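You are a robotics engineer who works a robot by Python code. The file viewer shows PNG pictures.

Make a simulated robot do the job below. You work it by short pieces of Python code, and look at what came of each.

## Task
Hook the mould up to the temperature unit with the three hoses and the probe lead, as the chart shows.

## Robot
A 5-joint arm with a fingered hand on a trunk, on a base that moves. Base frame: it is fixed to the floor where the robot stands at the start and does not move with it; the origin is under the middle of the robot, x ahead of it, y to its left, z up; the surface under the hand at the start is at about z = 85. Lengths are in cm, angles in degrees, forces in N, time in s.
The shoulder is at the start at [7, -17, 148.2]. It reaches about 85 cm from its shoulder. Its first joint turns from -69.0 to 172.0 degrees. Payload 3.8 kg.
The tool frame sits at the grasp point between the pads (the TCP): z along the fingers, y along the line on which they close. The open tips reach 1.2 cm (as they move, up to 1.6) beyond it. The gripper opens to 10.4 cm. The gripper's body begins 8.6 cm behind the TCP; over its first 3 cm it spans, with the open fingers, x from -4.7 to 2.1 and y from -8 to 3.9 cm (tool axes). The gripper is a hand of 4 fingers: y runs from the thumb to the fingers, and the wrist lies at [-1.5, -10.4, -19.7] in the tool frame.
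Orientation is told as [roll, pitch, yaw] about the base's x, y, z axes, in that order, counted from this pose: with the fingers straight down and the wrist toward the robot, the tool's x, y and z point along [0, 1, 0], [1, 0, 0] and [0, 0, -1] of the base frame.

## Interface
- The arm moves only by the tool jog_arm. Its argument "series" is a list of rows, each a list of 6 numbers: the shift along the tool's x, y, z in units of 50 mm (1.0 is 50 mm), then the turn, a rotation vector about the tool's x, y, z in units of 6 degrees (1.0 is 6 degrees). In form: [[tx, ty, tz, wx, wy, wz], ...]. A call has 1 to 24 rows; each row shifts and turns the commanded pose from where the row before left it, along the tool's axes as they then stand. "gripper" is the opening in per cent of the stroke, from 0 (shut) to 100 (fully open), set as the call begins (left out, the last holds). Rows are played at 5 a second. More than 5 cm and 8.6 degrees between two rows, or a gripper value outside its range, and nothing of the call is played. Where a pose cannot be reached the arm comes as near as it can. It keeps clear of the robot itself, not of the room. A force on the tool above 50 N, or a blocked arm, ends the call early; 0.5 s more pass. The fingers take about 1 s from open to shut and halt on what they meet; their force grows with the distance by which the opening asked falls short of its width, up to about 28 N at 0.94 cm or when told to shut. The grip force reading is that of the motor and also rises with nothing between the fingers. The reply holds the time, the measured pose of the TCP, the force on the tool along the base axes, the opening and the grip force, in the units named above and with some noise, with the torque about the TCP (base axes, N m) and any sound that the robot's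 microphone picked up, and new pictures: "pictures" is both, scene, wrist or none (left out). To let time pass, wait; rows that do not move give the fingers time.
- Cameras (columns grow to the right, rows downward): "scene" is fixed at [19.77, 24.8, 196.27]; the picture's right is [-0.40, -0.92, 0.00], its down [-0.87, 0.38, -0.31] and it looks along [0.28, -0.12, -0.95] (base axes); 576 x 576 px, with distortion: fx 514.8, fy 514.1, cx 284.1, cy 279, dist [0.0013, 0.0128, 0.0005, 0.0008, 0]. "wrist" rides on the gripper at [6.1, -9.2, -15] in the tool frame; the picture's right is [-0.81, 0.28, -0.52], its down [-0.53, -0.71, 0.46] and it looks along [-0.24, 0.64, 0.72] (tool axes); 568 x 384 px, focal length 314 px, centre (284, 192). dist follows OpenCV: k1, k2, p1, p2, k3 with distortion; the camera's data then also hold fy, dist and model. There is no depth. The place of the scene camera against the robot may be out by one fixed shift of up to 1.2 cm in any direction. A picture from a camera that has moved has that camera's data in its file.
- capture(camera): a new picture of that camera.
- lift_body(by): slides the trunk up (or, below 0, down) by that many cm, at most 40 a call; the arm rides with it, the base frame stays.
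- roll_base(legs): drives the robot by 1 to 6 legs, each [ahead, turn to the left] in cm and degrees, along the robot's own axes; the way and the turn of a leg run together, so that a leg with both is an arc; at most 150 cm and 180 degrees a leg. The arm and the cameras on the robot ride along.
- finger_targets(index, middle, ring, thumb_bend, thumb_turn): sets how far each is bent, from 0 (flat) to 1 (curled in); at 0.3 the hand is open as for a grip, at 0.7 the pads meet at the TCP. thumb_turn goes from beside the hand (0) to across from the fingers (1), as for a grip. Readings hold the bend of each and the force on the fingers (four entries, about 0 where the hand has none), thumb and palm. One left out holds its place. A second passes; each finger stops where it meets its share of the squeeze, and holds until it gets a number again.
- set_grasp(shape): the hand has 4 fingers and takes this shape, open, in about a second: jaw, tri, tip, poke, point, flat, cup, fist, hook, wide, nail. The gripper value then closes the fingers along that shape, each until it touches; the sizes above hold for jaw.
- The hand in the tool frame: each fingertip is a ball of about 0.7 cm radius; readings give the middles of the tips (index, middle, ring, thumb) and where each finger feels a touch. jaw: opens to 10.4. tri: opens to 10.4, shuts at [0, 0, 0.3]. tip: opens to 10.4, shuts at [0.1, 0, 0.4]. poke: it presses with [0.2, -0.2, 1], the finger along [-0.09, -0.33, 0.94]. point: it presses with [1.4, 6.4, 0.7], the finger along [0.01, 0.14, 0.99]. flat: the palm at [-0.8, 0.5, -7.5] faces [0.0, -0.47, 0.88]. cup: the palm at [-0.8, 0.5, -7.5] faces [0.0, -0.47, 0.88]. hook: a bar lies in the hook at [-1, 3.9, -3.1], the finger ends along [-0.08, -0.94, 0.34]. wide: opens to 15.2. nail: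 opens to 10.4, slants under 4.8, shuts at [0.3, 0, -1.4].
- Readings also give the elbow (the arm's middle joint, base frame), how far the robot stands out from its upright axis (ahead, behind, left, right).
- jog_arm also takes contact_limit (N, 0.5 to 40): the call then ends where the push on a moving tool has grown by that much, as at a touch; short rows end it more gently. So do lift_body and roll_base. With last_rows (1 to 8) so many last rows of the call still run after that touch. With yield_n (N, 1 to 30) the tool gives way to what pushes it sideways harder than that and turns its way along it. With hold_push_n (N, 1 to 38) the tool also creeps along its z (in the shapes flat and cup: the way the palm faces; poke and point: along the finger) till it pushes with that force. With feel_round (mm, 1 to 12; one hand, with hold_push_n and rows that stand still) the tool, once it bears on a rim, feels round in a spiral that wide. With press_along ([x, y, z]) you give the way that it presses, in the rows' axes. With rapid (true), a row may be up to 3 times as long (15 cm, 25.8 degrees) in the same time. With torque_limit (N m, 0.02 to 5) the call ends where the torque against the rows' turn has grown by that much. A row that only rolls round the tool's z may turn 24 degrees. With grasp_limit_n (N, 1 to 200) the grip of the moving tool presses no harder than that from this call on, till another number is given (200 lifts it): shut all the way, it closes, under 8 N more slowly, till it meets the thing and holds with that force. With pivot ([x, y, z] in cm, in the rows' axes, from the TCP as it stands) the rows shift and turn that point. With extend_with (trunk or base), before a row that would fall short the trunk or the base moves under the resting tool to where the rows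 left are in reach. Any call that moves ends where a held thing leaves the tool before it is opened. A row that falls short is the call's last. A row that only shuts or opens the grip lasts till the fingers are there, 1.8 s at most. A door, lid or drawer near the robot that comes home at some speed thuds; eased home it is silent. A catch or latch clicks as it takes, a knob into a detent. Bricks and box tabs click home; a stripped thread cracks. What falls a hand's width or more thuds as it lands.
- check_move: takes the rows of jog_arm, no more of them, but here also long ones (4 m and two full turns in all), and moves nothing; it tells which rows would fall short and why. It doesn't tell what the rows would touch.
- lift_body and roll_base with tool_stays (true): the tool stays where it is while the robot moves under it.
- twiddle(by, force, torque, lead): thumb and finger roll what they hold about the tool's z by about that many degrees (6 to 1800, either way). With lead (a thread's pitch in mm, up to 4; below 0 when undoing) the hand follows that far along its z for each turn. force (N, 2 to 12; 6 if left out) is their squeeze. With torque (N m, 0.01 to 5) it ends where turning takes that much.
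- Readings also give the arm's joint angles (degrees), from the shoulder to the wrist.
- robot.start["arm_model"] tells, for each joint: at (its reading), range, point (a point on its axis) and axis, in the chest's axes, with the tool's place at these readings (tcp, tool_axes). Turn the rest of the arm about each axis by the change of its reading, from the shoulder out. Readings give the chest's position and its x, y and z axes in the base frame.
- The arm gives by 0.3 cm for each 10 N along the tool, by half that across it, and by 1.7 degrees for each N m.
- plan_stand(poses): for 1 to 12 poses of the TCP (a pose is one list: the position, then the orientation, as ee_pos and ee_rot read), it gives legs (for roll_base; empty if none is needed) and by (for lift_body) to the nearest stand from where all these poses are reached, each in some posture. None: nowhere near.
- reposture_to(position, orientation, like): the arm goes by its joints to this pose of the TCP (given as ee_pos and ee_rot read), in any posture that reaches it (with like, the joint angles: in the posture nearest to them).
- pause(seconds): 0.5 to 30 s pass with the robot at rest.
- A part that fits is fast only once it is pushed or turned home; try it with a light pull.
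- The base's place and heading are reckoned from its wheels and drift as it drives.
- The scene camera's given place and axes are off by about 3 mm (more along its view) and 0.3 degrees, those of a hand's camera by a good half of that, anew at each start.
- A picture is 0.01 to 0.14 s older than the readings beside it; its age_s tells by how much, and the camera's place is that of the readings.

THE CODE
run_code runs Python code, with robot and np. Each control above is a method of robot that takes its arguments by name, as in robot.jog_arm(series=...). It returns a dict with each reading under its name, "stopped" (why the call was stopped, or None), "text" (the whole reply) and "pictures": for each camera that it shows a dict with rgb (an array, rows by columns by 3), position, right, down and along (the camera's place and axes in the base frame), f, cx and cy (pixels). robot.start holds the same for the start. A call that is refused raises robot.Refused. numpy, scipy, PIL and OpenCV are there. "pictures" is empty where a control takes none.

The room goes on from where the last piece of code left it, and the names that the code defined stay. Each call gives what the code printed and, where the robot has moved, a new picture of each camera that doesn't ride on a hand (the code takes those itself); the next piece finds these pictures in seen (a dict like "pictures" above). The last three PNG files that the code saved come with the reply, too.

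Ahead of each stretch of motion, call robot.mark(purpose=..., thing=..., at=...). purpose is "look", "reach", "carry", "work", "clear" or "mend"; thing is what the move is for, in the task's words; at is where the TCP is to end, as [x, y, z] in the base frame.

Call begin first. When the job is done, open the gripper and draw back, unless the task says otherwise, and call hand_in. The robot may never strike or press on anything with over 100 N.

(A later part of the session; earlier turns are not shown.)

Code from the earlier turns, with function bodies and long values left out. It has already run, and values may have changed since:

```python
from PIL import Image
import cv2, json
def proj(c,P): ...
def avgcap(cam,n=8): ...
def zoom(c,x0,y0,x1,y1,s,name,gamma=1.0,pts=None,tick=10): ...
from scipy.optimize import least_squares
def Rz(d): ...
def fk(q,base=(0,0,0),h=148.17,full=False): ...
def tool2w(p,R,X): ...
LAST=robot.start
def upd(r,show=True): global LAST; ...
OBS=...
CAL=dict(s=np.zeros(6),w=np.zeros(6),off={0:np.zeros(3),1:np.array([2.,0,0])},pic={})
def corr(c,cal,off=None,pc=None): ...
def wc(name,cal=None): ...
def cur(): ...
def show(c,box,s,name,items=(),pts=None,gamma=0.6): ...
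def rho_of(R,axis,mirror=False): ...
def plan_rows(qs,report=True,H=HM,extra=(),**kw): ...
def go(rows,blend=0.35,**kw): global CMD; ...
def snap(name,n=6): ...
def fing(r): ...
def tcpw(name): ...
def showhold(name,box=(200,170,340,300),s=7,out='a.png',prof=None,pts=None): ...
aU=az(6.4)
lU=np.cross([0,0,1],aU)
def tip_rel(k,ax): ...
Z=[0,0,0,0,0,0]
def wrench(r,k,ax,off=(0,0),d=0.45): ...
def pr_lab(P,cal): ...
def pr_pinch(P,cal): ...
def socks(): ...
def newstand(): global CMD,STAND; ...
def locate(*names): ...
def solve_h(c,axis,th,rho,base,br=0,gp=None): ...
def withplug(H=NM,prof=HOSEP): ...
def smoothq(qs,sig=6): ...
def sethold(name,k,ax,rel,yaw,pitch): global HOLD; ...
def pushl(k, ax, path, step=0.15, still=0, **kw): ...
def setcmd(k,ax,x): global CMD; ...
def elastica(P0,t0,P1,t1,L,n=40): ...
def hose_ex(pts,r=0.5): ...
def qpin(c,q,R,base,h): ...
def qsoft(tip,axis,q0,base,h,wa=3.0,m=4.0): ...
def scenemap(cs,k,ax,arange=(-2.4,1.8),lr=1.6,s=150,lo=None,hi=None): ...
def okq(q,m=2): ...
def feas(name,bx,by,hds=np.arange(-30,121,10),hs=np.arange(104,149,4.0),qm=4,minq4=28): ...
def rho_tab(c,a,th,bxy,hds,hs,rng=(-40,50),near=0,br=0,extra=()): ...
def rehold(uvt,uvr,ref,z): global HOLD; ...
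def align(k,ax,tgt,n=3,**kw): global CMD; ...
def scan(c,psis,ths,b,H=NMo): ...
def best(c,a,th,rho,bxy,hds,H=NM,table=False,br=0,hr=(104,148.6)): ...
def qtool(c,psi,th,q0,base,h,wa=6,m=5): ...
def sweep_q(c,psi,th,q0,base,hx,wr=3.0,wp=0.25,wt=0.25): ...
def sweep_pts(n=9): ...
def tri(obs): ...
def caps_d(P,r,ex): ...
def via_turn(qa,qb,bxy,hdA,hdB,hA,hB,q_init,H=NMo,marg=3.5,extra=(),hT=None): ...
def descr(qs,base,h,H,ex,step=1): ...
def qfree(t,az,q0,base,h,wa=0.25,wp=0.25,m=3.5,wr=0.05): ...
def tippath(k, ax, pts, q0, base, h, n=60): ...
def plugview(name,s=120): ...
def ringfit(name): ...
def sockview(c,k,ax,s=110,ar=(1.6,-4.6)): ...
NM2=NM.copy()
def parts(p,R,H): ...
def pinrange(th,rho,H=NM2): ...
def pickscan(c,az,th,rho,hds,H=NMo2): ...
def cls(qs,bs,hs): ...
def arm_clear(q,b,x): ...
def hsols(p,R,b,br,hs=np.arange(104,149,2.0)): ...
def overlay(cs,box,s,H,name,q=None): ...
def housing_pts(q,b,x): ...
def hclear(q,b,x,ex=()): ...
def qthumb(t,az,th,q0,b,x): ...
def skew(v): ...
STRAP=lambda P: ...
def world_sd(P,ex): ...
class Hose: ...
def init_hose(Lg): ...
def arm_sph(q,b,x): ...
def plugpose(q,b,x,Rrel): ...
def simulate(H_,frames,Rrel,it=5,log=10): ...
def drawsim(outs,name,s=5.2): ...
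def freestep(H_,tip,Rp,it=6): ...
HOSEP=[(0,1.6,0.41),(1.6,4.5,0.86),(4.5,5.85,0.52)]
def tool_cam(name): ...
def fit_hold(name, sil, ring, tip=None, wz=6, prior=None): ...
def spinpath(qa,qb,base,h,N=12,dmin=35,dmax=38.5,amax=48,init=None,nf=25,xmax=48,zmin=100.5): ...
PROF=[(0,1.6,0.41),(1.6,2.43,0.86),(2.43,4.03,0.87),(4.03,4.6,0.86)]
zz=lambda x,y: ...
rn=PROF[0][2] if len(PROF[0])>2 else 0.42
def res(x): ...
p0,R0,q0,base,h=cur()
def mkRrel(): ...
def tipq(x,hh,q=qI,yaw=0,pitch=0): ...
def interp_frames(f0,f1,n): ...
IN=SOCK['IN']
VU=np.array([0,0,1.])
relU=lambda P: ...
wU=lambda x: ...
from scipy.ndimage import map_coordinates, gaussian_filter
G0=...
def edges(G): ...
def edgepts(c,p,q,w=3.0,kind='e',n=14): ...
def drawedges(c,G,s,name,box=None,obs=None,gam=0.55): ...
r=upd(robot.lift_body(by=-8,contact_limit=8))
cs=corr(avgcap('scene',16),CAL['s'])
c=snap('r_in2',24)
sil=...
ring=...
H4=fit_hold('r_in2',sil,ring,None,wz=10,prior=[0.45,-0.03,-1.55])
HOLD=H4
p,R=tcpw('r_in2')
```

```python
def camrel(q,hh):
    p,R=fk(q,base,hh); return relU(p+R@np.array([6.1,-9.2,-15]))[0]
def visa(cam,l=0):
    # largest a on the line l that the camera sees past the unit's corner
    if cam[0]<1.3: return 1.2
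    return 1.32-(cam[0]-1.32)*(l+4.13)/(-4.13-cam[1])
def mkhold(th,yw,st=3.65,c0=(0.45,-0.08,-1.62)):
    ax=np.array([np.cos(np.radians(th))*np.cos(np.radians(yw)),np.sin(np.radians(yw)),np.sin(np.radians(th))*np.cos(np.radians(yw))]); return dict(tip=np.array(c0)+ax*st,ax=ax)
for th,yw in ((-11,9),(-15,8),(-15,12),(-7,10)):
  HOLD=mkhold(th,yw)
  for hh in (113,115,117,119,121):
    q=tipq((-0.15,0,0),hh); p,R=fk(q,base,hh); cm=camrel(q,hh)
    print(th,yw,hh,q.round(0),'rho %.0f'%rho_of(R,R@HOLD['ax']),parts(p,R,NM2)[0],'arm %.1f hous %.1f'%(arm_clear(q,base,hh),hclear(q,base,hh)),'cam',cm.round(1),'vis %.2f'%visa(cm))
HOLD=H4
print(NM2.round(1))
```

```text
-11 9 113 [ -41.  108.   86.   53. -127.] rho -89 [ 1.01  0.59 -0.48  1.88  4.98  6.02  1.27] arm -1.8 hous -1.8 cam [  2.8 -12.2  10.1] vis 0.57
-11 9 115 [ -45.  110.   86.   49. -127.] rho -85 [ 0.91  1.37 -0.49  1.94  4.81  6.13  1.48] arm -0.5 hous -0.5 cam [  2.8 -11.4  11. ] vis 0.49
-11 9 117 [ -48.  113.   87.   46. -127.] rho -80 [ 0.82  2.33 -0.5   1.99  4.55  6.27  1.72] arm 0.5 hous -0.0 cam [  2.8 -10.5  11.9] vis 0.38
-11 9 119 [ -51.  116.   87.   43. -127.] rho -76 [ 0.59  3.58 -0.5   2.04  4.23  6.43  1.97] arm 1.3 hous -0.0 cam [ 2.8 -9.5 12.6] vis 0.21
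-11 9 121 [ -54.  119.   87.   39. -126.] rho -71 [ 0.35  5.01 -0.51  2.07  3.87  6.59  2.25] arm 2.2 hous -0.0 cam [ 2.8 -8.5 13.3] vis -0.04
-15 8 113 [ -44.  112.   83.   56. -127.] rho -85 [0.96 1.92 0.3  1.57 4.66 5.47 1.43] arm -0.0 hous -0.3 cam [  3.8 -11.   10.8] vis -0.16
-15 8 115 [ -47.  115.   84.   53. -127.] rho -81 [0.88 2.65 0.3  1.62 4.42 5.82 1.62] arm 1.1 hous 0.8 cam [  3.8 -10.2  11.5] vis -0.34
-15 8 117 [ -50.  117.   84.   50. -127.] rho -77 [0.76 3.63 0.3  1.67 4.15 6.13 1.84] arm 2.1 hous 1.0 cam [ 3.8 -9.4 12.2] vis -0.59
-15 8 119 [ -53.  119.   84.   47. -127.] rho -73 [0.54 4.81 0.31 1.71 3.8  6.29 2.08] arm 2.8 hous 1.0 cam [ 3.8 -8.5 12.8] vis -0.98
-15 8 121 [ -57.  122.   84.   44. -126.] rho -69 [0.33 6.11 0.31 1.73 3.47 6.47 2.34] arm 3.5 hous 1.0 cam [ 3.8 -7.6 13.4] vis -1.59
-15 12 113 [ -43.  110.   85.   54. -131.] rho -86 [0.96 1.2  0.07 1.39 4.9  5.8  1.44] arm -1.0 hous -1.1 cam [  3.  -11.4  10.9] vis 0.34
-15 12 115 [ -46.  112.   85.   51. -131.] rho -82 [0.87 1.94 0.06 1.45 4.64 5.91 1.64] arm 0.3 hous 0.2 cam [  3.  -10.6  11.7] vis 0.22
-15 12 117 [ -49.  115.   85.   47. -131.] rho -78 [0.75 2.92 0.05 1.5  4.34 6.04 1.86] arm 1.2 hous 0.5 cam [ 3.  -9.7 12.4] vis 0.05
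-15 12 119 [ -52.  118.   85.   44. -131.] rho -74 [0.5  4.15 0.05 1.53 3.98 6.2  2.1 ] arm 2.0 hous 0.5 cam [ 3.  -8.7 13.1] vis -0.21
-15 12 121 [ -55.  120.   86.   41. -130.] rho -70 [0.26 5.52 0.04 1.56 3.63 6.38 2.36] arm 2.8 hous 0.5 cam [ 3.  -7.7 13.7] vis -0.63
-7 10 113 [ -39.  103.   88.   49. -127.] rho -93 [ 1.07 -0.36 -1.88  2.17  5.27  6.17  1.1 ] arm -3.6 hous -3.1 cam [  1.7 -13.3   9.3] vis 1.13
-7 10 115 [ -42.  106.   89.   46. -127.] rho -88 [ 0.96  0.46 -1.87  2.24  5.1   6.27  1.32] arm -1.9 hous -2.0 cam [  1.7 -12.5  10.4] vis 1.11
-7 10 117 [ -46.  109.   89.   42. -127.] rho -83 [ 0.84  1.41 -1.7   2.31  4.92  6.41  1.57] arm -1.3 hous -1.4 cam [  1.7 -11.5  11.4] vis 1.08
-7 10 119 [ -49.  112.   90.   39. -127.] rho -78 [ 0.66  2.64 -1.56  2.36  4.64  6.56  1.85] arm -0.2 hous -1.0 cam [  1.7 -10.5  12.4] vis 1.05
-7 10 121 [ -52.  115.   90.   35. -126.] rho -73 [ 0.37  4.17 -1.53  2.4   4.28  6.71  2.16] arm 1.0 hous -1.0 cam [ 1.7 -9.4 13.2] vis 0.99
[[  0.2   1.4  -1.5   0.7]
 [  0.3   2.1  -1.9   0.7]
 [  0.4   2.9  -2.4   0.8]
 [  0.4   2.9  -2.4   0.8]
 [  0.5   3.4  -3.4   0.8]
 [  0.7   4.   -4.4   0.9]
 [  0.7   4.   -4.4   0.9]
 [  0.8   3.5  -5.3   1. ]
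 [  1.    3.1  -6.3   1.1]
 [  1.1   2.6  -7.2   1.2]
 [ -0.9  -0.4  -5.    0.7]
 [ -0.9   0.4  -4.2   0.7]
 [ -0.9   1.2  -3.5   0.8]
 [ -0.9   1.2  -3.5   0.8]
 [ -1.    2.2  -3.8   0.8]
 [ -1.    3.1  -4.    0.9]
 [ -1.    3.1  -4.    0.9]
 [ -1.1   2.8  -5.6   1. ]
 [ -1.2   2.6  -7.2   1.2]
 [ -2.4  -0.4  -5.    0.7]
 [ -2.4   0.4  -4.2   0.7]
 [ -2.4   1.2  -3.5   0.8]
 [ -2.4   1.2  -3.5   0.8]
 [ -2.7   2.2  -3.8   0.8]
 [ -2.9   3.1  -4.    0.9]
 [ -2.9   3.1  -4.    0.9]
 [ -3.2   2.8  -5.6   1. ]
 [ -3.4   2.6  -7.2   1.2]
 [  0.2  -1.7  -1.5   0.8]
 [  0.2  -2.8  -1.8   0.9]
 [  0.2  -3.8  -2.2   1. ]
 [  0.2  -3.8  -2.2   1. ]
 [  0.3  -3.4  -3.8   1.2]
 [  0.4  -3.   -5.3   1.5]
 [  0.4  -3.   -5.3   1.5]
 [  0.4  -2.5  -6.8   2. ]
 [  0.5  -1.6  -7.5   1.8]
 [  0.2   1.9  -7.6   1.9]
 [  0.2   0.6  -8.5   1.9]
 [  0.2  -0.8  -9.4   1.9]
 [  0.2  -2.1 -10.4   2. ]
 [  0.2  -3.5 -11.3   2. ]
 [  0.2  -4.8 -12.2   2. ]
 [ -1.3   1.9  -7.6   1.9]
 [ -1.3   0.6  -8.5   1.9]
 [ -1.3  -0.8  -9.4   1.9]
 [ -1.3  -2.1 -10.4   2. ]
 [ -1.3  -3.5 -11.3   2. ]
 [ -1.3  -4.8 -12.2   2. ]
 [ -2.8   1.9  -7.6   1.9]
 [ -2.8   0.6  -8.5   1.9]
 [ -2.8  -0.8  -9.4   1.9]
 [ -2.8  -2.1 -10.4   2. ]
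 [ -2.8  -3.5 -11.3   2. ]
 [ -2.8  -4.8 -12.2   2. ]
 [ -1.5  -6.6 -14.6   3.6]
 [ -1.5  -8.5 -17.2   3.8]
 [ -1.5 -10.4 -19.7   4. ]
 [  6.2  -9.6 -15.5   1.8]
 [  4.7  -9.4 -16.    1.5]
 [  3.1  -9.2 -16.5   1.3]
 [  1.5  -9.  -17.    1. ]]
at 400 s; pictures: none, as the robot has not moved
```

```python
names=['Lp','Rp','blk','unit','gauge','chart','tab']
for th,yw in ((-11,12),(-16,12)):
  HOLD=mkhold(th,yw)
  for yaw,pitch in ((0,-12),(0,-6),(0,0),(5,-12),(5,-6),(5,0),(10,-6),(10,0)):
    for hh in (113,116,119):
      q=tipq((-0.15,0,0),hh,yaw=yaw,pitch=pitch); p,R=fk(q,base,hh); cm=camrel(q,hh); cl,ix=parts(p,R,NM2)
      print(th,yw,'| yaw',yaw,'pitch',pitch,hh,q.round(0),'rho %.0f'%rho_of(R,R@HOLD['ax']),'Lp %.1f Rp %.1f blk %.2f(%d) unit %.1f(%d) tab %.1f'%(cl[0],cl[1],cl[2],ix[2],cl[3],ix[3],cl[6]),'hous %.1f'%hclear(q,base,hh),'cam',cm.round(1),'vis %.2f'%visa(cm))
HOLD=H4
```

```text
-11 12 | yaw 0 pitch -12 113 [ -44.  113.   82.   60. -118.] rho -84 Lp 1.1 Rp 2.3 blk -0.28(49) unit 2.0(35) tab 2.1 hous 0.2 cam [  4.5 -11.3  10.6] vis -0.53
-11 12 | yaw 0 pitch -12 116 [ -49.  117.   82.   56. -119.] rho -77 Lp 1.0 Rp 3.9 blk -0.12(49) unit 1.8(35) tab 2.4 hous 1.5 cam [  4.8 -10.   11.8] vis -1.13
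-11 12 | yaw 0 pitch -12 119 [ -54.  122.   81.   53. -119.] rho -71 Lp 0.8 Rp 5.9 blk -0.00(24) unit 1.7(35) tab 2.8 hous 1.8 cam [ 5.  -8.5 12.8] vis -2.13
-11 12 | yaw 0 pitch -6 113 [ -42.  109.   85.   55. -124.] rho -87 Lp 1.0 Rp 1.0 blk -0.21(49) unit 2.0(9) tab 1.6 hous -1.2 cam [  3.3 -12.   10.4] vis 0.27
-11 12 | yaw 0 pitch -6 116 [ -47.  113.   85.   51. -124.] rho -81 Lp 0.9 Rp 2.4 blk -0.12(49) unit 2.0(9) tab 2.0 hous 0.5 cam [  3.5 -10.7  11.7] vis -0.03
-11 12 | yaw 0 pitch -6 119 [ -52.  118.   85.   47. -124.] rho -74 Lp 0.7 Rp 4.3 blk -0.04(49) unit 2.0(9) tab 2.3 hous 0.6 cam [ 3.6 -9.2 12.8] vis -0.52
-11 12 | yaw 0 pitch 0 113 [ -40.  106.   87.   51. -130.] rho -90 Lp 1.0 Rp 0.2 blk -1.00(57) unit 1.7(9) tab 1.3 hous -2.3 cam [  2.2 -12.4  10.2] vis 0.87
-11 12 | yaw 0 pitch 0 116 [ -45.  110.   87.   46. -130.] rho -83 Lp 0.9 Rp 1.4 blk -0.92(56) unit 1.8(9) tab 1.6 hous -0.5 cam [  2.2 -11.2  11.6] vis 0.79
-11 12 | yaw 0 pitch 0 119 [ -50.  114.   88.   41. -130.] rho -76 Lp 0.6 Rp 3.2 blk -0.84(55) unit 1.9(9) tab 2.0 hous -0.4 cam [ 2.2 -9.7 12.8] vis 0.65
-11 12 | yaw 5 pitch -12 113 [ -47.  118.   79.   64. -121.] rho -80 Lp 1.3 Rp 4.0 blk 0.20(24) unit 1.5(35) tab 2.3 hous 2.2 cam [  5.6 -10.1  11.3] vis -1.61
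-11 12 | yaw 5 pitch -12 116 [ -52.  121.   78.   61. -122.] rho -75 Lp 1.2 Rp 5.4 blk 0.30(24) unit 1.4(35) tab 2.6 hous 2.6 cam [ 5.7 -9.  12.2] vis -2.40
-11 12 | yaw 5 pitch -12 119 [ -57.  124.   78.   57. -123.] rho -70 Lp 1.0 Rp 7.0 blk 0.40(24) unit 1.3(36) tab 2.9 hous 2.9 cam [ 5.7 -7.7 13. ] vis -3.80
-11 12 | yaw 5 pitch -6 113 [ -45.  114.   81.   59. -126.] rho -84 Lp 1.3 Rp 2.3 blk 0.41(24) unit 1.6(9) tab 1.8 hous 0.5 cam [  4.4 -10.9  11.1] vis -0.54
-11 12 | yaw 5 pitch -6 116 [ -50.  117.   81.   55. -127.] rho -78 Lp 1.1 Rp 3.6 blk 0.47(24) unit 1.6(9) tab 2.1 hous 1.6 cam [ 4.4 -9.7 12.2] vis -0.94
-11 12 | yaw 5 pitch -6 119 [ -54.  121.   82.   51. -127.] rho -72 Lp 0.8 Rp 5.2 blk 0.54(24) unit 1.6(9) tab 2.5 hous 1.6 cam [ 4.4 -8.4 13.1] vis -1.61
-11 12 | yaw 5 pitch 0 113 [ -43.  111.   84.   55. -132.] rho -86 Lp 1.2 Rp 1.2 blk 0.32(55) unit 1.4(9) tab 1.5 hous -0.8 cam [  3.2 -11.5  11. ] vis 0.24
-11 12 | yaw 5 pitch 0 116 [ -48.  114.   84.   50. -133.] rho -80 Lp 1.1 Rp 2.2 blk 0.24(55) unit 1.5(9) tab 1.8 hous 0.6 cam [  3.1 -10.3  12.1] vis 0.10
-11 12 | yaw 5 pitch 0 119 [ -52.  117.   85.   45. -133.] rho -74 Lp 0.8 Rp 3.8 blk 0.15(55) unit 1.5(9) tab 2.1 hous 0.6 cam [ 3.  -9.  13.2] vis -0.13
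-11 12 | yaw 10 pitch -6 113 [ -48.  118.   78.   64. -129.] rho -80 Lp 1.5 Rp 3.8 blk 0.81(24) unit 1.2(9) tab 2.0 hous 2.2 cam [ 5.3 -9.8 11.7] vis -1.54
-11 12 | yaw 10 pitch -6 116 [ -52.  120.   78.   59. -130.] rho -76 Lp 1.4 Rp 4.9 blk 0.89(24) unit 1.3(9) tab 2.3 hous 2.6 cam [ 5.2 -8.8 12.6] vis -2.09
-11 12 | yaw 10 pitch -6 119 [ -56.  123.   78.   55. -131.] rho -71 Lp 1.1 Rp 6.2 blk 0.97(24) unit 1.2(9) tab 2.6 hous 2.6 cam [ 5.  -7.6 13.3] vis -3.07
-11 12 | yaw 10 pitch 0 113 [ -46.  115.   80.   59. -134.] rho -83 Lp 1.5 Rp 2.4 blk 1.08(21) unit 1.1(9) tab 1.6 hous 0.8 cam [  4.1 -10.5  11.6] vis -0.50
-11 12 | yaw 10 pitch 0 116 [ -50.  117.   81.   54. -135.] rho -78 Lp 1.4 Rp 3.3 blk 1.10(21) unit 1.1(9) tab 1.9 hous 1.7 cam [ 3.9 -9.4 12.6] vis -0.71
-11 12 | yaw 10 pitch 0 119 [ -54.  120.   82.   49. -136.] rho -72 Lp 1.1 Rp 4.7 blk 1.12(55) unit 1.2(8) tab 2.2 hous 1.6 cam [ 3.7 -8.2 13.4] vis -1.09
-16 12 | yaw 0 pitch -12 113 [ -47.  119.   79.   64. -120.] rho -78 Lp 1.0 Rp 4.5 blk 0.16(24) unit 1.4(35) tab 2.3 hous 2.5 cam [ 5.7 -9.6 11.4] vis -1.97
-16 12 | yaw 0 pitch -12 116 [ -52.  122.   78.   61. -121.] rho -73 Lp 0.9 Rp 6.0 blk 0.24(24) unit 1.3(36) tab 2.6 hous 2.8 cam [ 5.9 -8.4 12.2] vis -3.09
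-16 12 | yaw 0 pitch -12 119 [ -57.  126.   77.   58. -121.] rho -67 Lp 0.8 Rp 7.8 blk 0.33(24) unit 1.1(36) tab 2.9 hous 3.2 cam [ 6.  -7.1 12.9] vis -5.24
-16 12 | yaw 0 pitch -6 113 [ -45.  115.   82.   59. -126.] rho -82 Lp 1.0 Rp 2.7 blk 0.37(24) unit 1.5(9) tab 1.8 hous 0.5 cam [  4.4 -10.5  11.2] vis -0.69
-16 12 | yaw 0 pitch -6 116 [ -50.  118.   82.   55. -126.] rho -77 Lp 0.9 Rp 4.1 blk 0.41(24) unit 1.5(9) tab 2.1 hous 1.7 cam [ 4.5 -9.3 12.2] vis -1.26
-16 12 | yaw 0 pitch -6 119 [ -55.  122.   81.   52. -126.] rho -71 Lp 0.6 Rp 5.9 blk 0.46(24) unit 1.5(9) tab 2.5 hous 1.8 cam [ 4.6 -7.9 13.1] vis -2.27
-16 12 | yaw 0 pitch 0 113 [ -43.  111.   84.   54. -131.] rho -85 Lp 0.9 Rp 1.5 blk 0.29(55) unit 1.3(9) tab 1.5 hous -0.8 cam [  3.2 -11.1  11. ] vis 0.19
-16 12 | yaw 0 pitch 0 116 [ -48.  114.   85.   50. -132.] rho -79 Lp 0.8 Rp 2.7 blk 0.28(55) unit 1.4(9) tab 1.8 hous 0.7 cam [ 3.2 -9.9 12.1] vis -0.05
-16 12 | yaw 0 pitch 0 119 [ -53.  118.   85.   45. -131.] rho -73 Lp 0.5 Rp 4.4 blk 0.27(55) unit 1.4(9) tab 2.1 hous 0.7 cam [ 3.2 -8.5 13.1] vis -0.48
-16 12 | yaw 5 pitch -12 113 [ -50.  122.   75.   69. -123.] rho -76 Lp 1.2 Rp 6.1 blk 0.56(24) unit 1.0(35) tab 2.4 hous 3.7 cam [ 6.6 -8.5 11.8] vis -3.61
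-16 12 | yaw 5 pitch -12 116 [ -55.  125.   74.   66. -124.] rho -71 Lp 1.1 Rp 7.4 blk 0.65(24) unit 0.8(36) tab 2.7 hous 3.7 cam [ 6.6 -7.5 12.4] vis -5.25
-16 12 | yaw 5 pitch -12 119 [ -60.  128.   74.   62. -125.] rho -66 Lp 0.9 Rp 8.8 blk 0.74(24) unit 0.4(58) tab 3.0 hous 2.8 cam [ 6.6 -6.3 13. ] vis -8.80
-16 12 | yaw 5 pitch -6 113 [ -48.  119.   78.   63. -128.] rho -79 Lp 1.2 Rp 4.2 blk 0.74(24) unit 1.1(9) tab 2.0 hous 2.3 cam [ 5.3 -9.4 11.7] vis -1.80
-16 12 | yaw 5 pitch -6 116 [ -52.  121.   78.   60. -129.] rho -74 Lp 1.1 Rp 5.4 blk 0.80(24) unit 1.1(9) tab 2.3 hous 2.7 cam [ 5.3 -8.3 12.5] vis -2.60
-16 12 | yaw 5 pitch -6 119 [ -57.  124.   78.   56. -129.] rho -69 Lp 0.8 Rp 6.9 blk 0.86(24) unit 1.1(9) tab 2.6 hous 2.8 cam [ 5.3 -7.1 13.3] vis -4.12
-16 12 | yaw 5 pitch 0 113 [ -46.  115.   81.   58. -134.] rho -82 Lp 1.2 Rp 2.7 blk 1.02(21) unit 1.0(9) tab 1.6 hous 0.8 cam [  4.1 -10.1  11.7] vis -0.62
-16 12 | yaw 5 pitch 0 116 [ -50.  118.   81.   54. -134.] rho -77 Lp 1.1 Rp 3.8 blk 1.03(21) unit 1.0(9) tab 1.9 hous 1.8 cam [ 4.  -9.  12.6] vis -0.97
-16 12 | yaw 5 pitch 0 119 [ -55.  121.   82.   49. -134.] rho -72 Lp 0.7 Rp 5.3 blk 1.04(21) unit 1.1(9) tab 2.2 hous 1.7 cam [ 3.9 -7.8 13.4] vis -1.62
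-16 12 | yaw 10 pitch -6 113 [ -51.  122.   75.   68. -132.] rho -77 Lp 1.5 Rp 5.7 blk 1.16(24) unit 0.8(9) tab 2.1 hous 3.5 cam [ 6.1 -8.4 12.1] vis -3.29
-16 12 | yaw 10 pitch -6 116 [ -55.  124.   75.   64. -132.] rho -73 Lp 1.3 Rp 6.7 blk 1.23(24) unit 0.8(9) tab 2.4 hous 3.7 cam [ 6.  -7.4 12.8] vis -4.50
-16 12 | yaw 10 pitch -6 119 [ -59.  127.   75.   59. -133.] rho -68 Lp 1.0 Rp 7.9 blk 1.31(24) unit 0.5(58) tab 2.6 hous 3.4 cam [ 5.8 -6.4 13.4] vis -7.06
-16 12 | yaw 10 pitch 0 113 [ -49.  119.   78.   62. -136.] rho -79 Lp 1.5 Rp 4.1 blk 1.33(21) unit 0.6(9) tab 1.8 hous 2.3 cam [ 4.9 -9.1 12.1] vis -1.63
-16 12 | yaw 10 pitch 0 116 [ -53.  121.   78.   58. -137.] rho -75 Lp 1.3 Rp 5.0 blk 1.35(21) unit 0.7(9) tab 2.0 hous 2.8 cam [ 4.7 -8.1 12.9] vis -2.17
-16 12 | yaw 10 pitch 0 119 [ -57.  123.   78.   53. -137.] rho -70 Lp 1.0 Rp 6.2 blk 1.37(21) unit 0.7(9) tab 2.3 hous 2.6 cam [ 4.5 -7.  13.6] vis -3.21
at 400 s; pictures: none, as the robot has not moved
```

```python
r=upd(robot.lift_body(by=-5.8,contact_limit=7)); CMD=None; fing(r); print(tip_rel('IN',aU)); wrench(r,'IN',aU); print(r['torque'])
c=snap('r_in3',16); drawedges(c,G0,2,'b.png')
showhold('r_in3',(220,180,340,290),6,'a.png',PROF)
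cs=corr(avgcap('scene',16),CAL['s']); zoom(cs,80,180,220,340,6,'c.png',0.55,[IN])
```

```text
t 404.0 stop None pos [71.6, 36.34, 91.48] rot [-38.7, 71.1, -101.2] F [1.4, 0.6, -0.2] gap 1.12 gf 27.9
   q [-58.2, 125.6, 66.5, 74.7, -119.1] base [10.85, 41.19, 35.7] chest [10.69, 41.3, 115.47]
   | touch: [[0.42, 0.92, -1.38], -, -, [0.22, -0.91, -1.44]]
  ff [26.1, 0.1, 0.0, 0.1, 26.9, 0.1] tips [0.33, 1.25, -1.34] [0.2, -1.26, -1.57] touch [[0.42, 0.92, -1.38], None, None, [0.22, -0.91, -1.44]] bend [0.74, 1.0, 1.0, 0.5, 1.0]
[ 0.6  -2.23 -0.34]
  F [ 1.45  0.46 -0.2 ] M about hole [-0.01  0.1   0.02]
[-0.02, 0.1, 0.02]
at 404 s; pictures: scene, b.png, a.png, c.png
```

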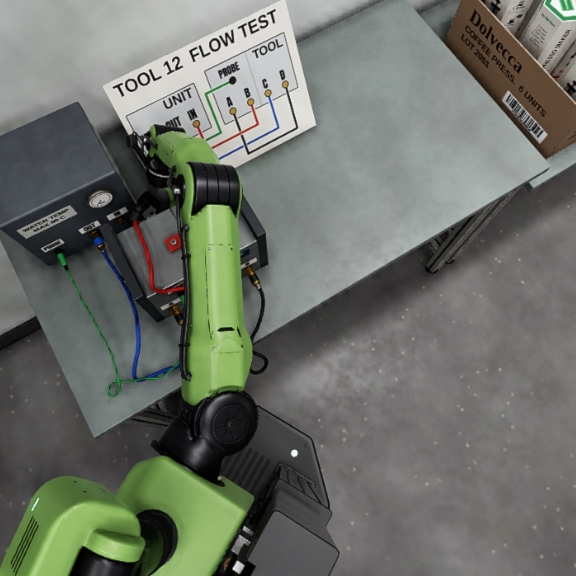

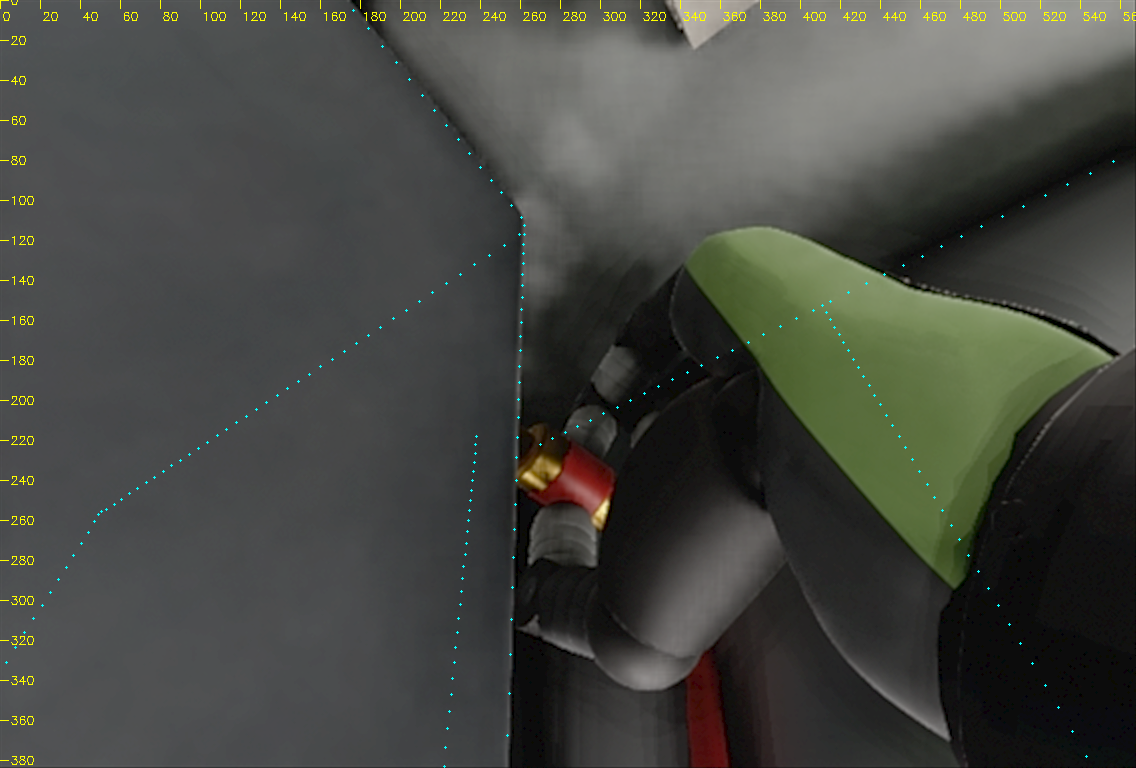

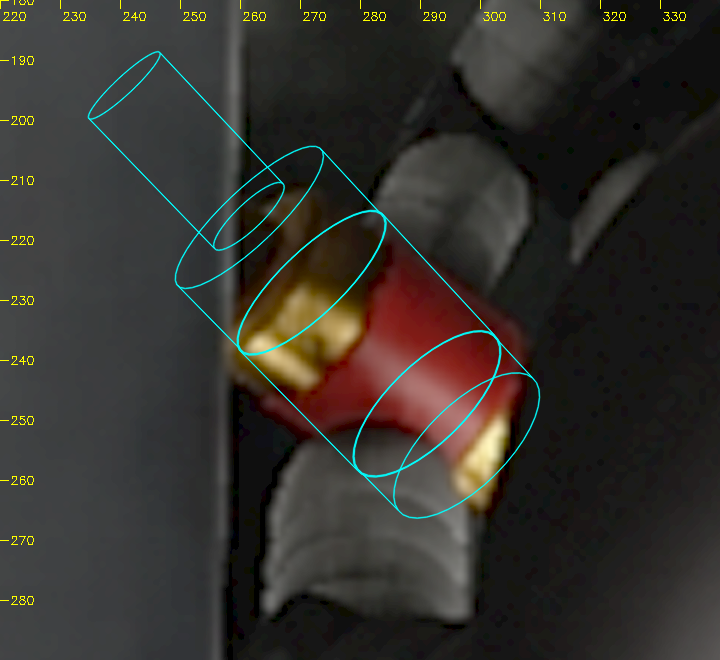

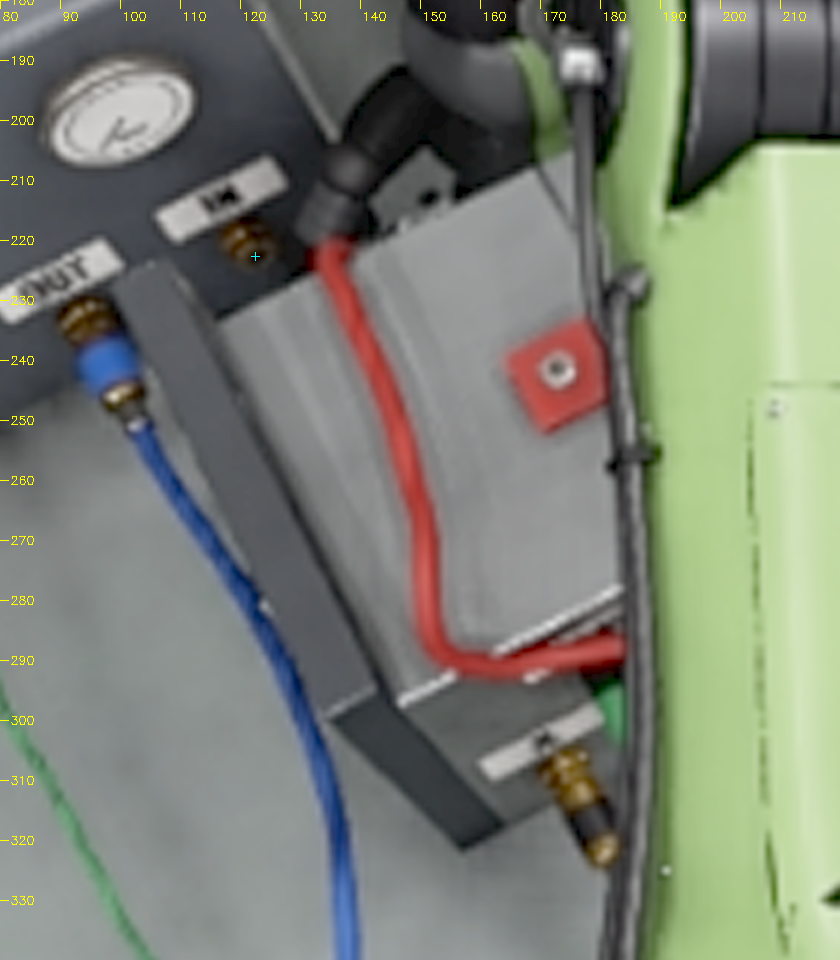

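```python
c=snap('r_in3',32)
zoom(c,245,195,320,280,12,'b.png',0.45,tick=5)
```

```text
at 404 s; pictures: b.png
```

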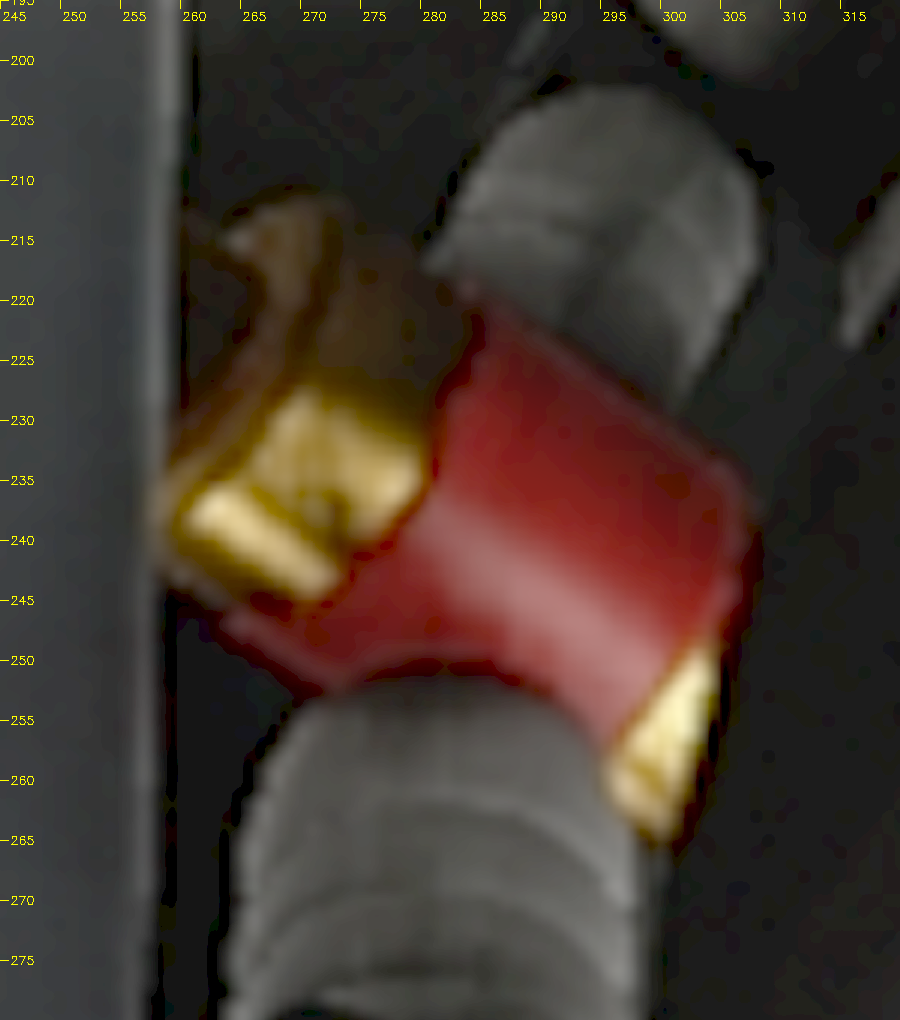

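```python
z2=lambda x,y:(245+x/12,195+y/12)
sil=[(*z2(345,200),0.86),(*z2(480,285),0.87),(*z2(600,368),0.87),(*z2(730,460),0.87),(*z2(170,578),0.86),(*z2(235,638),0.87),(*z2(315,692),0.87),(*z2(190,210),rn),(*z2(245,252),rn)]
ring=[(*z2(240,603),2.43,0.87),(*z2(315,603),2.43,0.87),(*z2(385,540),2.43,0.87),(*z2(437,460),2.43,0.87),(*z2(477,345),2.43,0.87),(*z2(610,755),4.03,0.87),(*z2(655,700),4.03,0.87),(*z2(705,640),4.03,0.87)]
H5=fit_hold('r_in3',sil,ring,None,wz=10,prior=[0.28,-0.0,-1.55]); print(H5); HOLD=H5
showhold('r_in3',(220,180,340,290),7,'a.png',PROF)
p,R=tcpw('r_in3'); print(relU(p+R@HOLD['tip']),(R@HOLD['ax'])@np.c_[aU,lU,VU], parts(p,R,NM2))
show(cs,(100,190,160,245),16,'c.png',[(p+R@HOLD['tip'],R@HOLD['ax'],HOSEP)],[IN],0.5)
```

```text
theta -12.5 yaw -5.2 station 3.82 dy -0.11 dn -0.23 res [-0.02  0.02  0.04  0.06  0.04  0.09  0.1   0.01  0.   -0.09  0.04  0.01 -0.01  0.    0.03 -0.02  0.03]
{'tip': array([ 3.95, -0.45, -2.6 ]), 'ax': array([ 0.97, -0.09, -0.22])}
[[ 0.64 -2.25  0.71]] [ 0.98  0.17 -0.06] (array([3.54, 7.26, 0.95, 1.01, 3.27, 1.91, 2.82]), array([28, 56, 24, 35, 32, 58,  5]))
at 404 s; pictures: a.png, c.png
```

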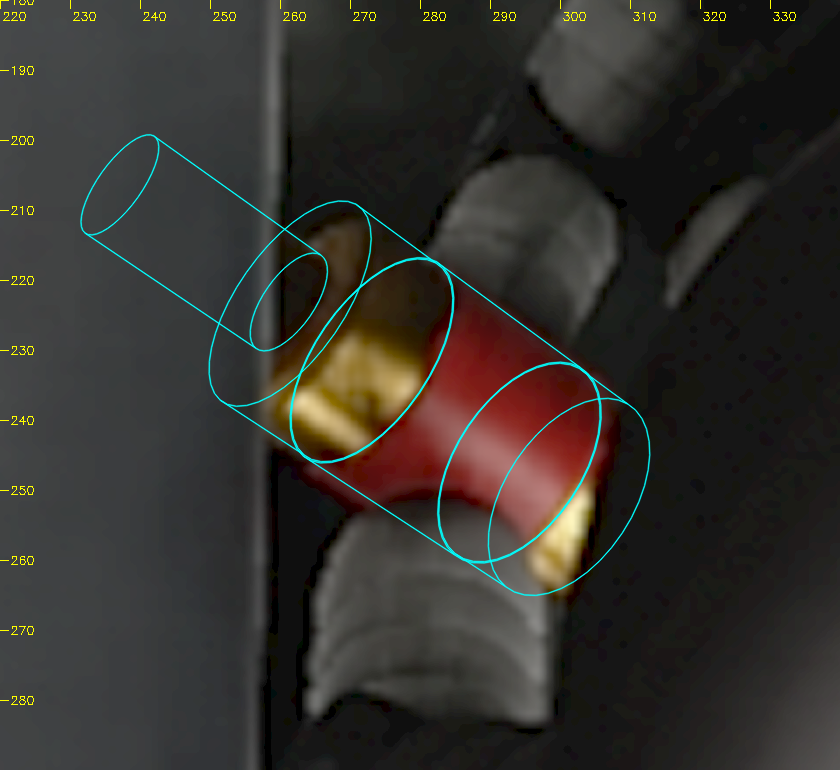

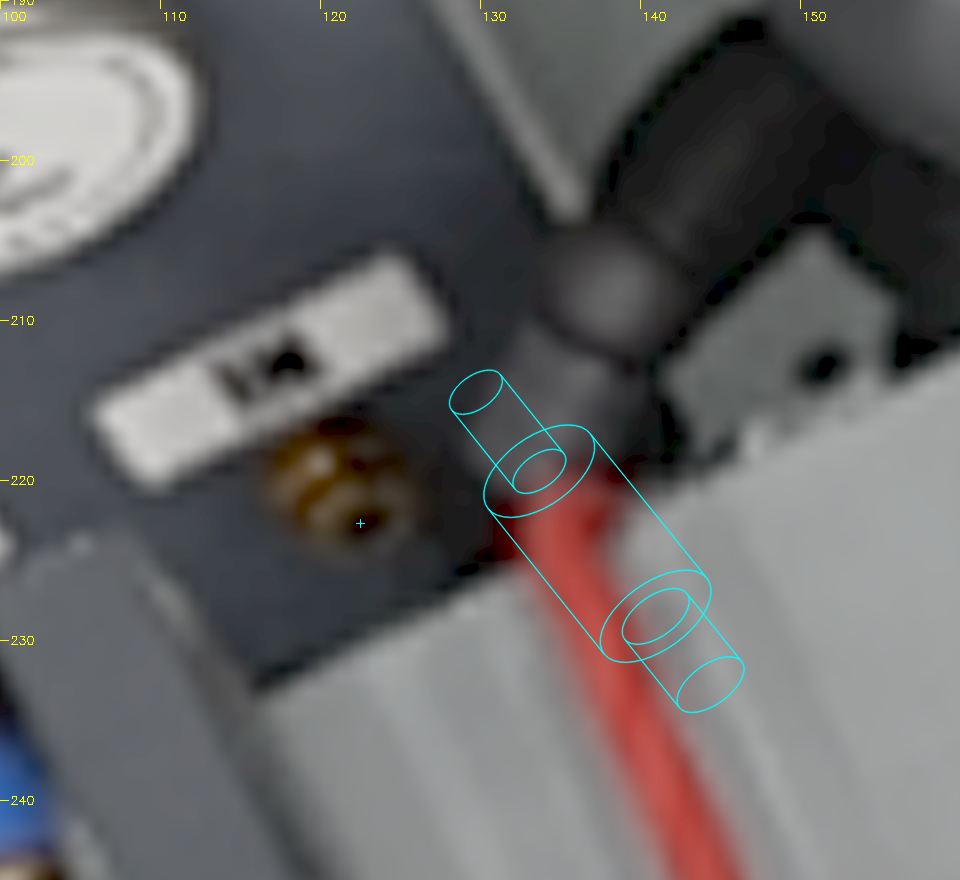

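```python
cs=corr(avgcap('scene',64),CAL['s'])
def scview(cs,p,R,name,box=(112,198,152,238),s=16):
    a=zoom(cs,*box,s,None,0.45,tick=5); f=cs['rgb'].astype(float); d=np.clip((f[...,0]-f[...,2]+12)*6,0,255).astype(np.uint8)
    b=zoom(dict(cs,rgb=np.dstack([d]*3)),*box,s,None,1.0,tick=5)
    P=tool2w(p,R,NM2[28:37,:3]); 
    for u,P_,r_ in zip((proj(cs,P)-box[:2])*s,P,NM2[28:37,3]): cv2.circle(a,(int(u[0]),int(u[1])),int(r_*514/((P_-cs['position'])@cs['along'])*s),(0,255,0),1)
    for im in (a,b):
        for t in (0,0.8,1.6):
            u=(proj(cs,[p+R@(HOLD['tip']-HOLD['ax']*t)])[0]-box[:2])*s; cv2.circle(im,(int(u[0]),int(u[1])),int(0.41*4.5*s),(0,255,255),1)
        u=(proj(cs,[IN])[0]-box[:2])*s; cv2.drawMarker(im,(int(u[0]),int(u[1])),(255,0,255),cv2.MARKER_CROSS,11,1)
    Image.fromarray(np.hstack([a,b])).save(name)
scview(cs,p,R,'a.png')
```

```text
at 404 s; pictures: a.png
```

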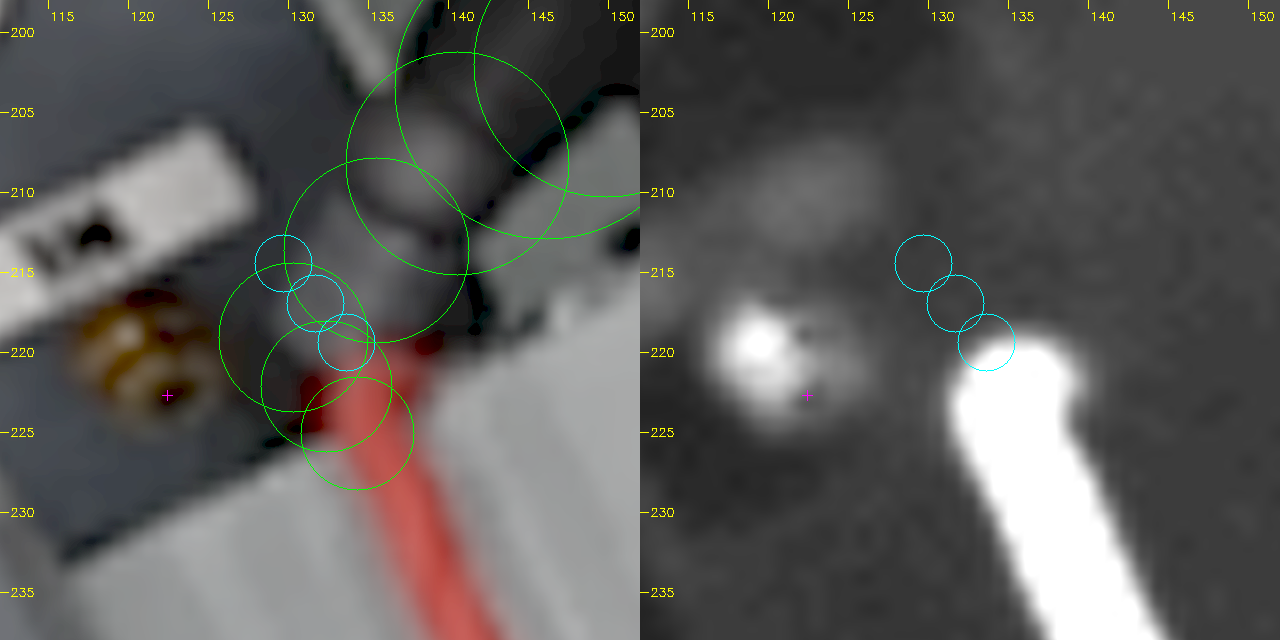

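```python
p0,R0,q0,base,h=cur(); print(q0,h)
SC=cs['position']
def thumbgap(p,R):
    # how far the nose's tip is outside the thumb's outline as seen by the scene camera (cm)
    t=p+R@HOLD['tip']; d=(t-SC)/np.linalg.norm(t-SC); P=tool2w(p,R,NM2[28:37,:3]); return (np.linalg.norm(np.cross(P-t,d),axis=1)-NM2[28:37,3]*0.9).min()
print('now',thumbgap(p0,R0))
HOLD=mkhold(-14.5,-6,3.8,(0.28,-0.08,-1.72))
print('now',thumbgap(p0,R0))
for yaw in (-3,0,3,6):
  for pitch in (0,4,8):
    q=tipq((-0.15,0,0),h,q0,yaw=yaw,pitch=pitch); p,R=fk(q,base,h); cm=camrel(q,h); cl,ix=parts(p,R,NM2)
    print('yaw',yaw,'pitch',pitch,q.round(0),'rho %.0f'%rho_of(R,R@HOLD['ax']),'Lp %.1f Rp %.1f blk %.2f(%d) unit %.1f(%d) tab %.1f'%(cl[0],cl[1],cl[2],ix[2],cl[3],ix[3],cl[6]),'hous %.1f'%hclear(q,base,h),'cam',cm.round(1),'vis %.2f'%visa(cm),'vis at l=-1.6 %.2f'%visa(cm+[0.4,-1.6,0],-1.6),'thumb %.2f'%thumbgap(p,R))
```

```text
[ -58.2  125.6   66.5   74.7 -119.1] 115.47
now 0.07290159488009551
now 0.033288725135783404
yaw -3 pitch 0 [ -51.  120.   81.   59. -111.] rho -78 Lp 0.8 Rp 5.1 blk -0.65(27) unit 1.7(35) tab 1.8 hous 1.9 cam [ 5.4 -9.4 10.6] vis -1.89 vis at l=-1.6 -0.34 thumb -0.07
yaw -3 pitch 4 [ -50.  118.   83.   55. -115.] rho -80 Lp 0.8 Rp 4.1 blk -0.55(49) unit 2.0(35) tab 1.4 hous 1.2 cam [ 4.7 -9.8 10.6] vis -1.12 vis at l=-1.6 0.01 thumb 0.29
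yaw -3 pitch 8 [ -48.  116.   84.   52. -119.] rho -82 Lp 0.7 Rp 3.3 blk -0.45(49) unit 2.1(35) tab 1.1 hous 0.7 cam [  4.  -10.1  10.7] vis -0.49 vis at l=-1.6 0.31 thumb 0.63
yaw 0 pitch 0 [ -52.  122.   78.   61. -113.] rho -77 Lp 0.9 Rp 5.8 blk -0.43(24) unit 1.5(35) tab 1.8 hous 2.4 cam [ 5.9 -8.9 10.8] vis -2.64 vis at l=-1.6 -0.66 thumb -0.05
yaw 0 pitch 4 [ -51.  120.   81.   58. -117.] rho -79 Lp 0.8 Rp 4.7 blk -0.27(24) unit 1.7(35) tab 1.5 hous 1.8 cam [ 5.2 -9.3 10.8] vis -1.74 vis at l=-1.6 -0.26 thumb 0.30
yaw 0 pitch 8 [ -50.  118.   82.   54. -120.] rho -81 Lp 0.8 Rp 3.8 blk -0.12(49) unit 1.9(35) tab 1.2 hous 1.2 cam [ 4.4 -9.7 10.9] vis -1.01 vis at l=-1.6 0.07 thumb 0.63
yaw 3 pitch 0 [ -54.  124.   76.   64. -115.] rho -76 Lp 1.0 Rp 6.5 blk -0.23(24) unit 1.3(35) tab 1.9 hous 3.0 cam [ 6.4 -8.4 10.9] vis -3.54 vis at l=-1.6 -1.02 thumb -0.02
yaw 3 pitch 4 [ -52.  121.   79.   60. -118.] rho -78 Lp 0.9 Rp 5.4 blk -0.07(24) unit 1.5(35) tab 1.5 hous 2.4 cam [ 5.6 -8.8 11. ] vis -2.46 vis at l=-1.6 -0.57 thumb 0.31
yaw 3 pitch 8 [ -51.  119.   81.   56. -122.] rho -79 Lp 0.9 Rp 4.4 blk 0.13(24) unit 1.7(35) tab 1.2 hous 1.8 cam [ 4.9 -9.2 11.1] vis -1.60 vis at l=-1.6 -0.19 thumb 0.64
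yaw 6 pitch 0 [ -55.  125.   74.   66. -117.] rho -75 Lp 1.1 Rp 7.2 blk -0.00(24) unit 1.1(35) tab 1.9 hous 3.6 cam [ 6.8 -7.9 11.1] vis -4.64 vis at l=-1.6 -1.44 thumb 0.03
yaw 6 pitch 4 [ -54.  123.   77.   62. -120.] rho -77 Lp 1.1 Rp 6.1 blk 0.15(24) unit 1.3(35) tab 1.6 hous 2.9 cam [ 6.1 -8.3 11.2] vis -3.32 vis at l=-1.6 -0.91 thumb 0.34
yaw 6 pitch 8 [ -53.  121.   79.   59. -124.] rho -78 Lp 1.0 Rp 5.1 blk 0.34(24) unit 1.5(36) tab 1.3 hous 2.4 cam [ 5.3 -8.7 11.3] vis -2.29 vis at l=-1.6 -0.48 thumb 0.65
at 404 s; pictures: none, as the robot has not moved
```

```python
print(tip_rel('IN',aU))
qs=tippath('IN',aU,[(0.15,-2.55,0.0,5,8)],q0,base,h,n=20); HP=withplug(NM2,HOSEP)
for q in qs[::4].tolist()+[qs[-1]]:
    p,R=fk(q,base,h); print(np.round(q),parts(p,R,HP)[0],'hous %.1f'%hclear(q,base,h),'vis',visa(camrel(q,h),-2.55).round(2))
CMD=None; rows,poses=plan_rows(qs,H=HP,vmax=0.6,wmax=3); t=robot.check_move(series=rows)['text']; print(t)
```

```text
[ 0.75 -2.25  0.67]
[ -58.  126.   66.   75. -119.] [3.56 7.25 0.97 0.48 3.38 1.83 2.68] hous 5.2 vis -0.61
[ -57.  124.   69.   72. -120.] [3.52 6.33 0.86 0.6  3.74 2.29 2.36] hous 4.6 vis -0.32
[ -56.  122.   70.   69. -122.] [3.5  5.36 0.77 0.7  4.11 2.75 2.04] hous 4.0 vis -0.08
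[ -55.  121.   72.   67. -123.] [3.47 4.43 0.7  0.81 4.47 3.2  1.72] hous 3.5 vis 0.13
[ -54.  119.   74.   64. -125.] [3.45 3.53 0.64 0.92 4.83 3.65 1.42] hous 2.9 vis 0.31
[ -53.  118.   75.   63. -126.] [3.44 2.89 0.61 1.   5.11 3.98 1.2 ] hous 2.2 vis 0.44
rows 6 max [0.02 0.05 0.02 0.15 0.18 0.39] hand clear 0.5 at 0 arm 1.7
every row is in reach
fingertips at the last pose, as now bent (base frame): [[72.1, 34.9, 89.1], [72.6, 30.6, 91.5], [71.4, 29.4, 91.8], [71.8, 35.1, 91.6]]
at 404 s; pictures: scene
```

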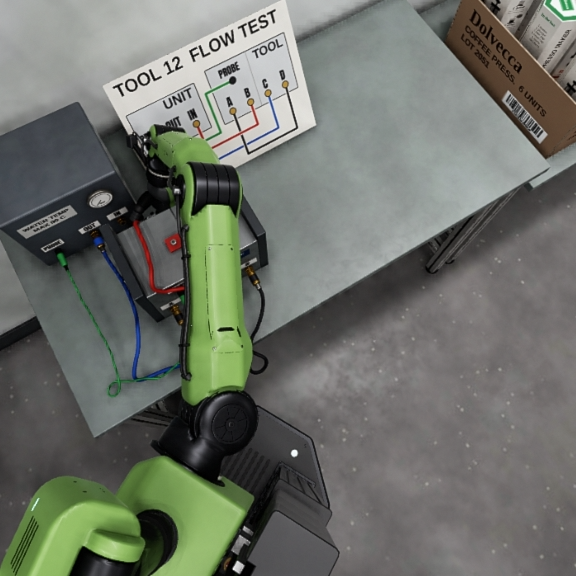

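```python
r=go(rows+[Z,Z],contact_limit=5); fing(r); print(tip_rel('IN',aU)); wrench(r,'IN',aU); print(r['torque'])
c=snap('r_in4',32); drawedges(c,G0,2,'b.png')
zoom(c,225,185,320,280,11,'a.png',0.5,tick=5)
cs=corr(avgcap('scene',64),CAL['s']); SCN={'r_in4':cs}; p,R=tcpw('r_in4'); scview(cs,p,R,'c.png')
```

```text
t 405.8 stop None pos [71.11, 36.21, 90.21] rot [-3.7, 78.6, -69.6] F [3.0, 0.3, 1.8] gap 1.12 gf 28.3
   q [-53.3, 118.0, 74.7, 62.8, -126.2] base [10.85, 41.19, 35.8] chest [10.71, 41.3, 115.47]
   | mean force: [2.98, 0.74, 1.32]
   | touch: [[0.34, 0.86, -1.47], -, -, [0.28, -0.87, -1.52]]
   | joints allow a turn about the tool's z of: [0.0, 0.0]
   meas-cmd [-0.04 -0.08  0.01] [-0.03 -0.34 -0.07]
  ff [25.4, 0.1, 0.0, 0.0, 27.4, 0.1] tips [0.25, 1.17, -1.35] [0.34, -1.46, -1.54] touch [[0.34, 0.86, -1.47], None, None, [0.28, -0.87, -1.52]] bend [0.74, 1.0, 1.0, 0.5, 1.0]
[ 0.11 -2.6   0.02]
  F [3.04 0.44 1.32] M about hole [-0.1   0.16  0.06]
[-0.1, 0.11, 0.04]
at 406 s; pictures: scene, b.png, a.png, c.png
```

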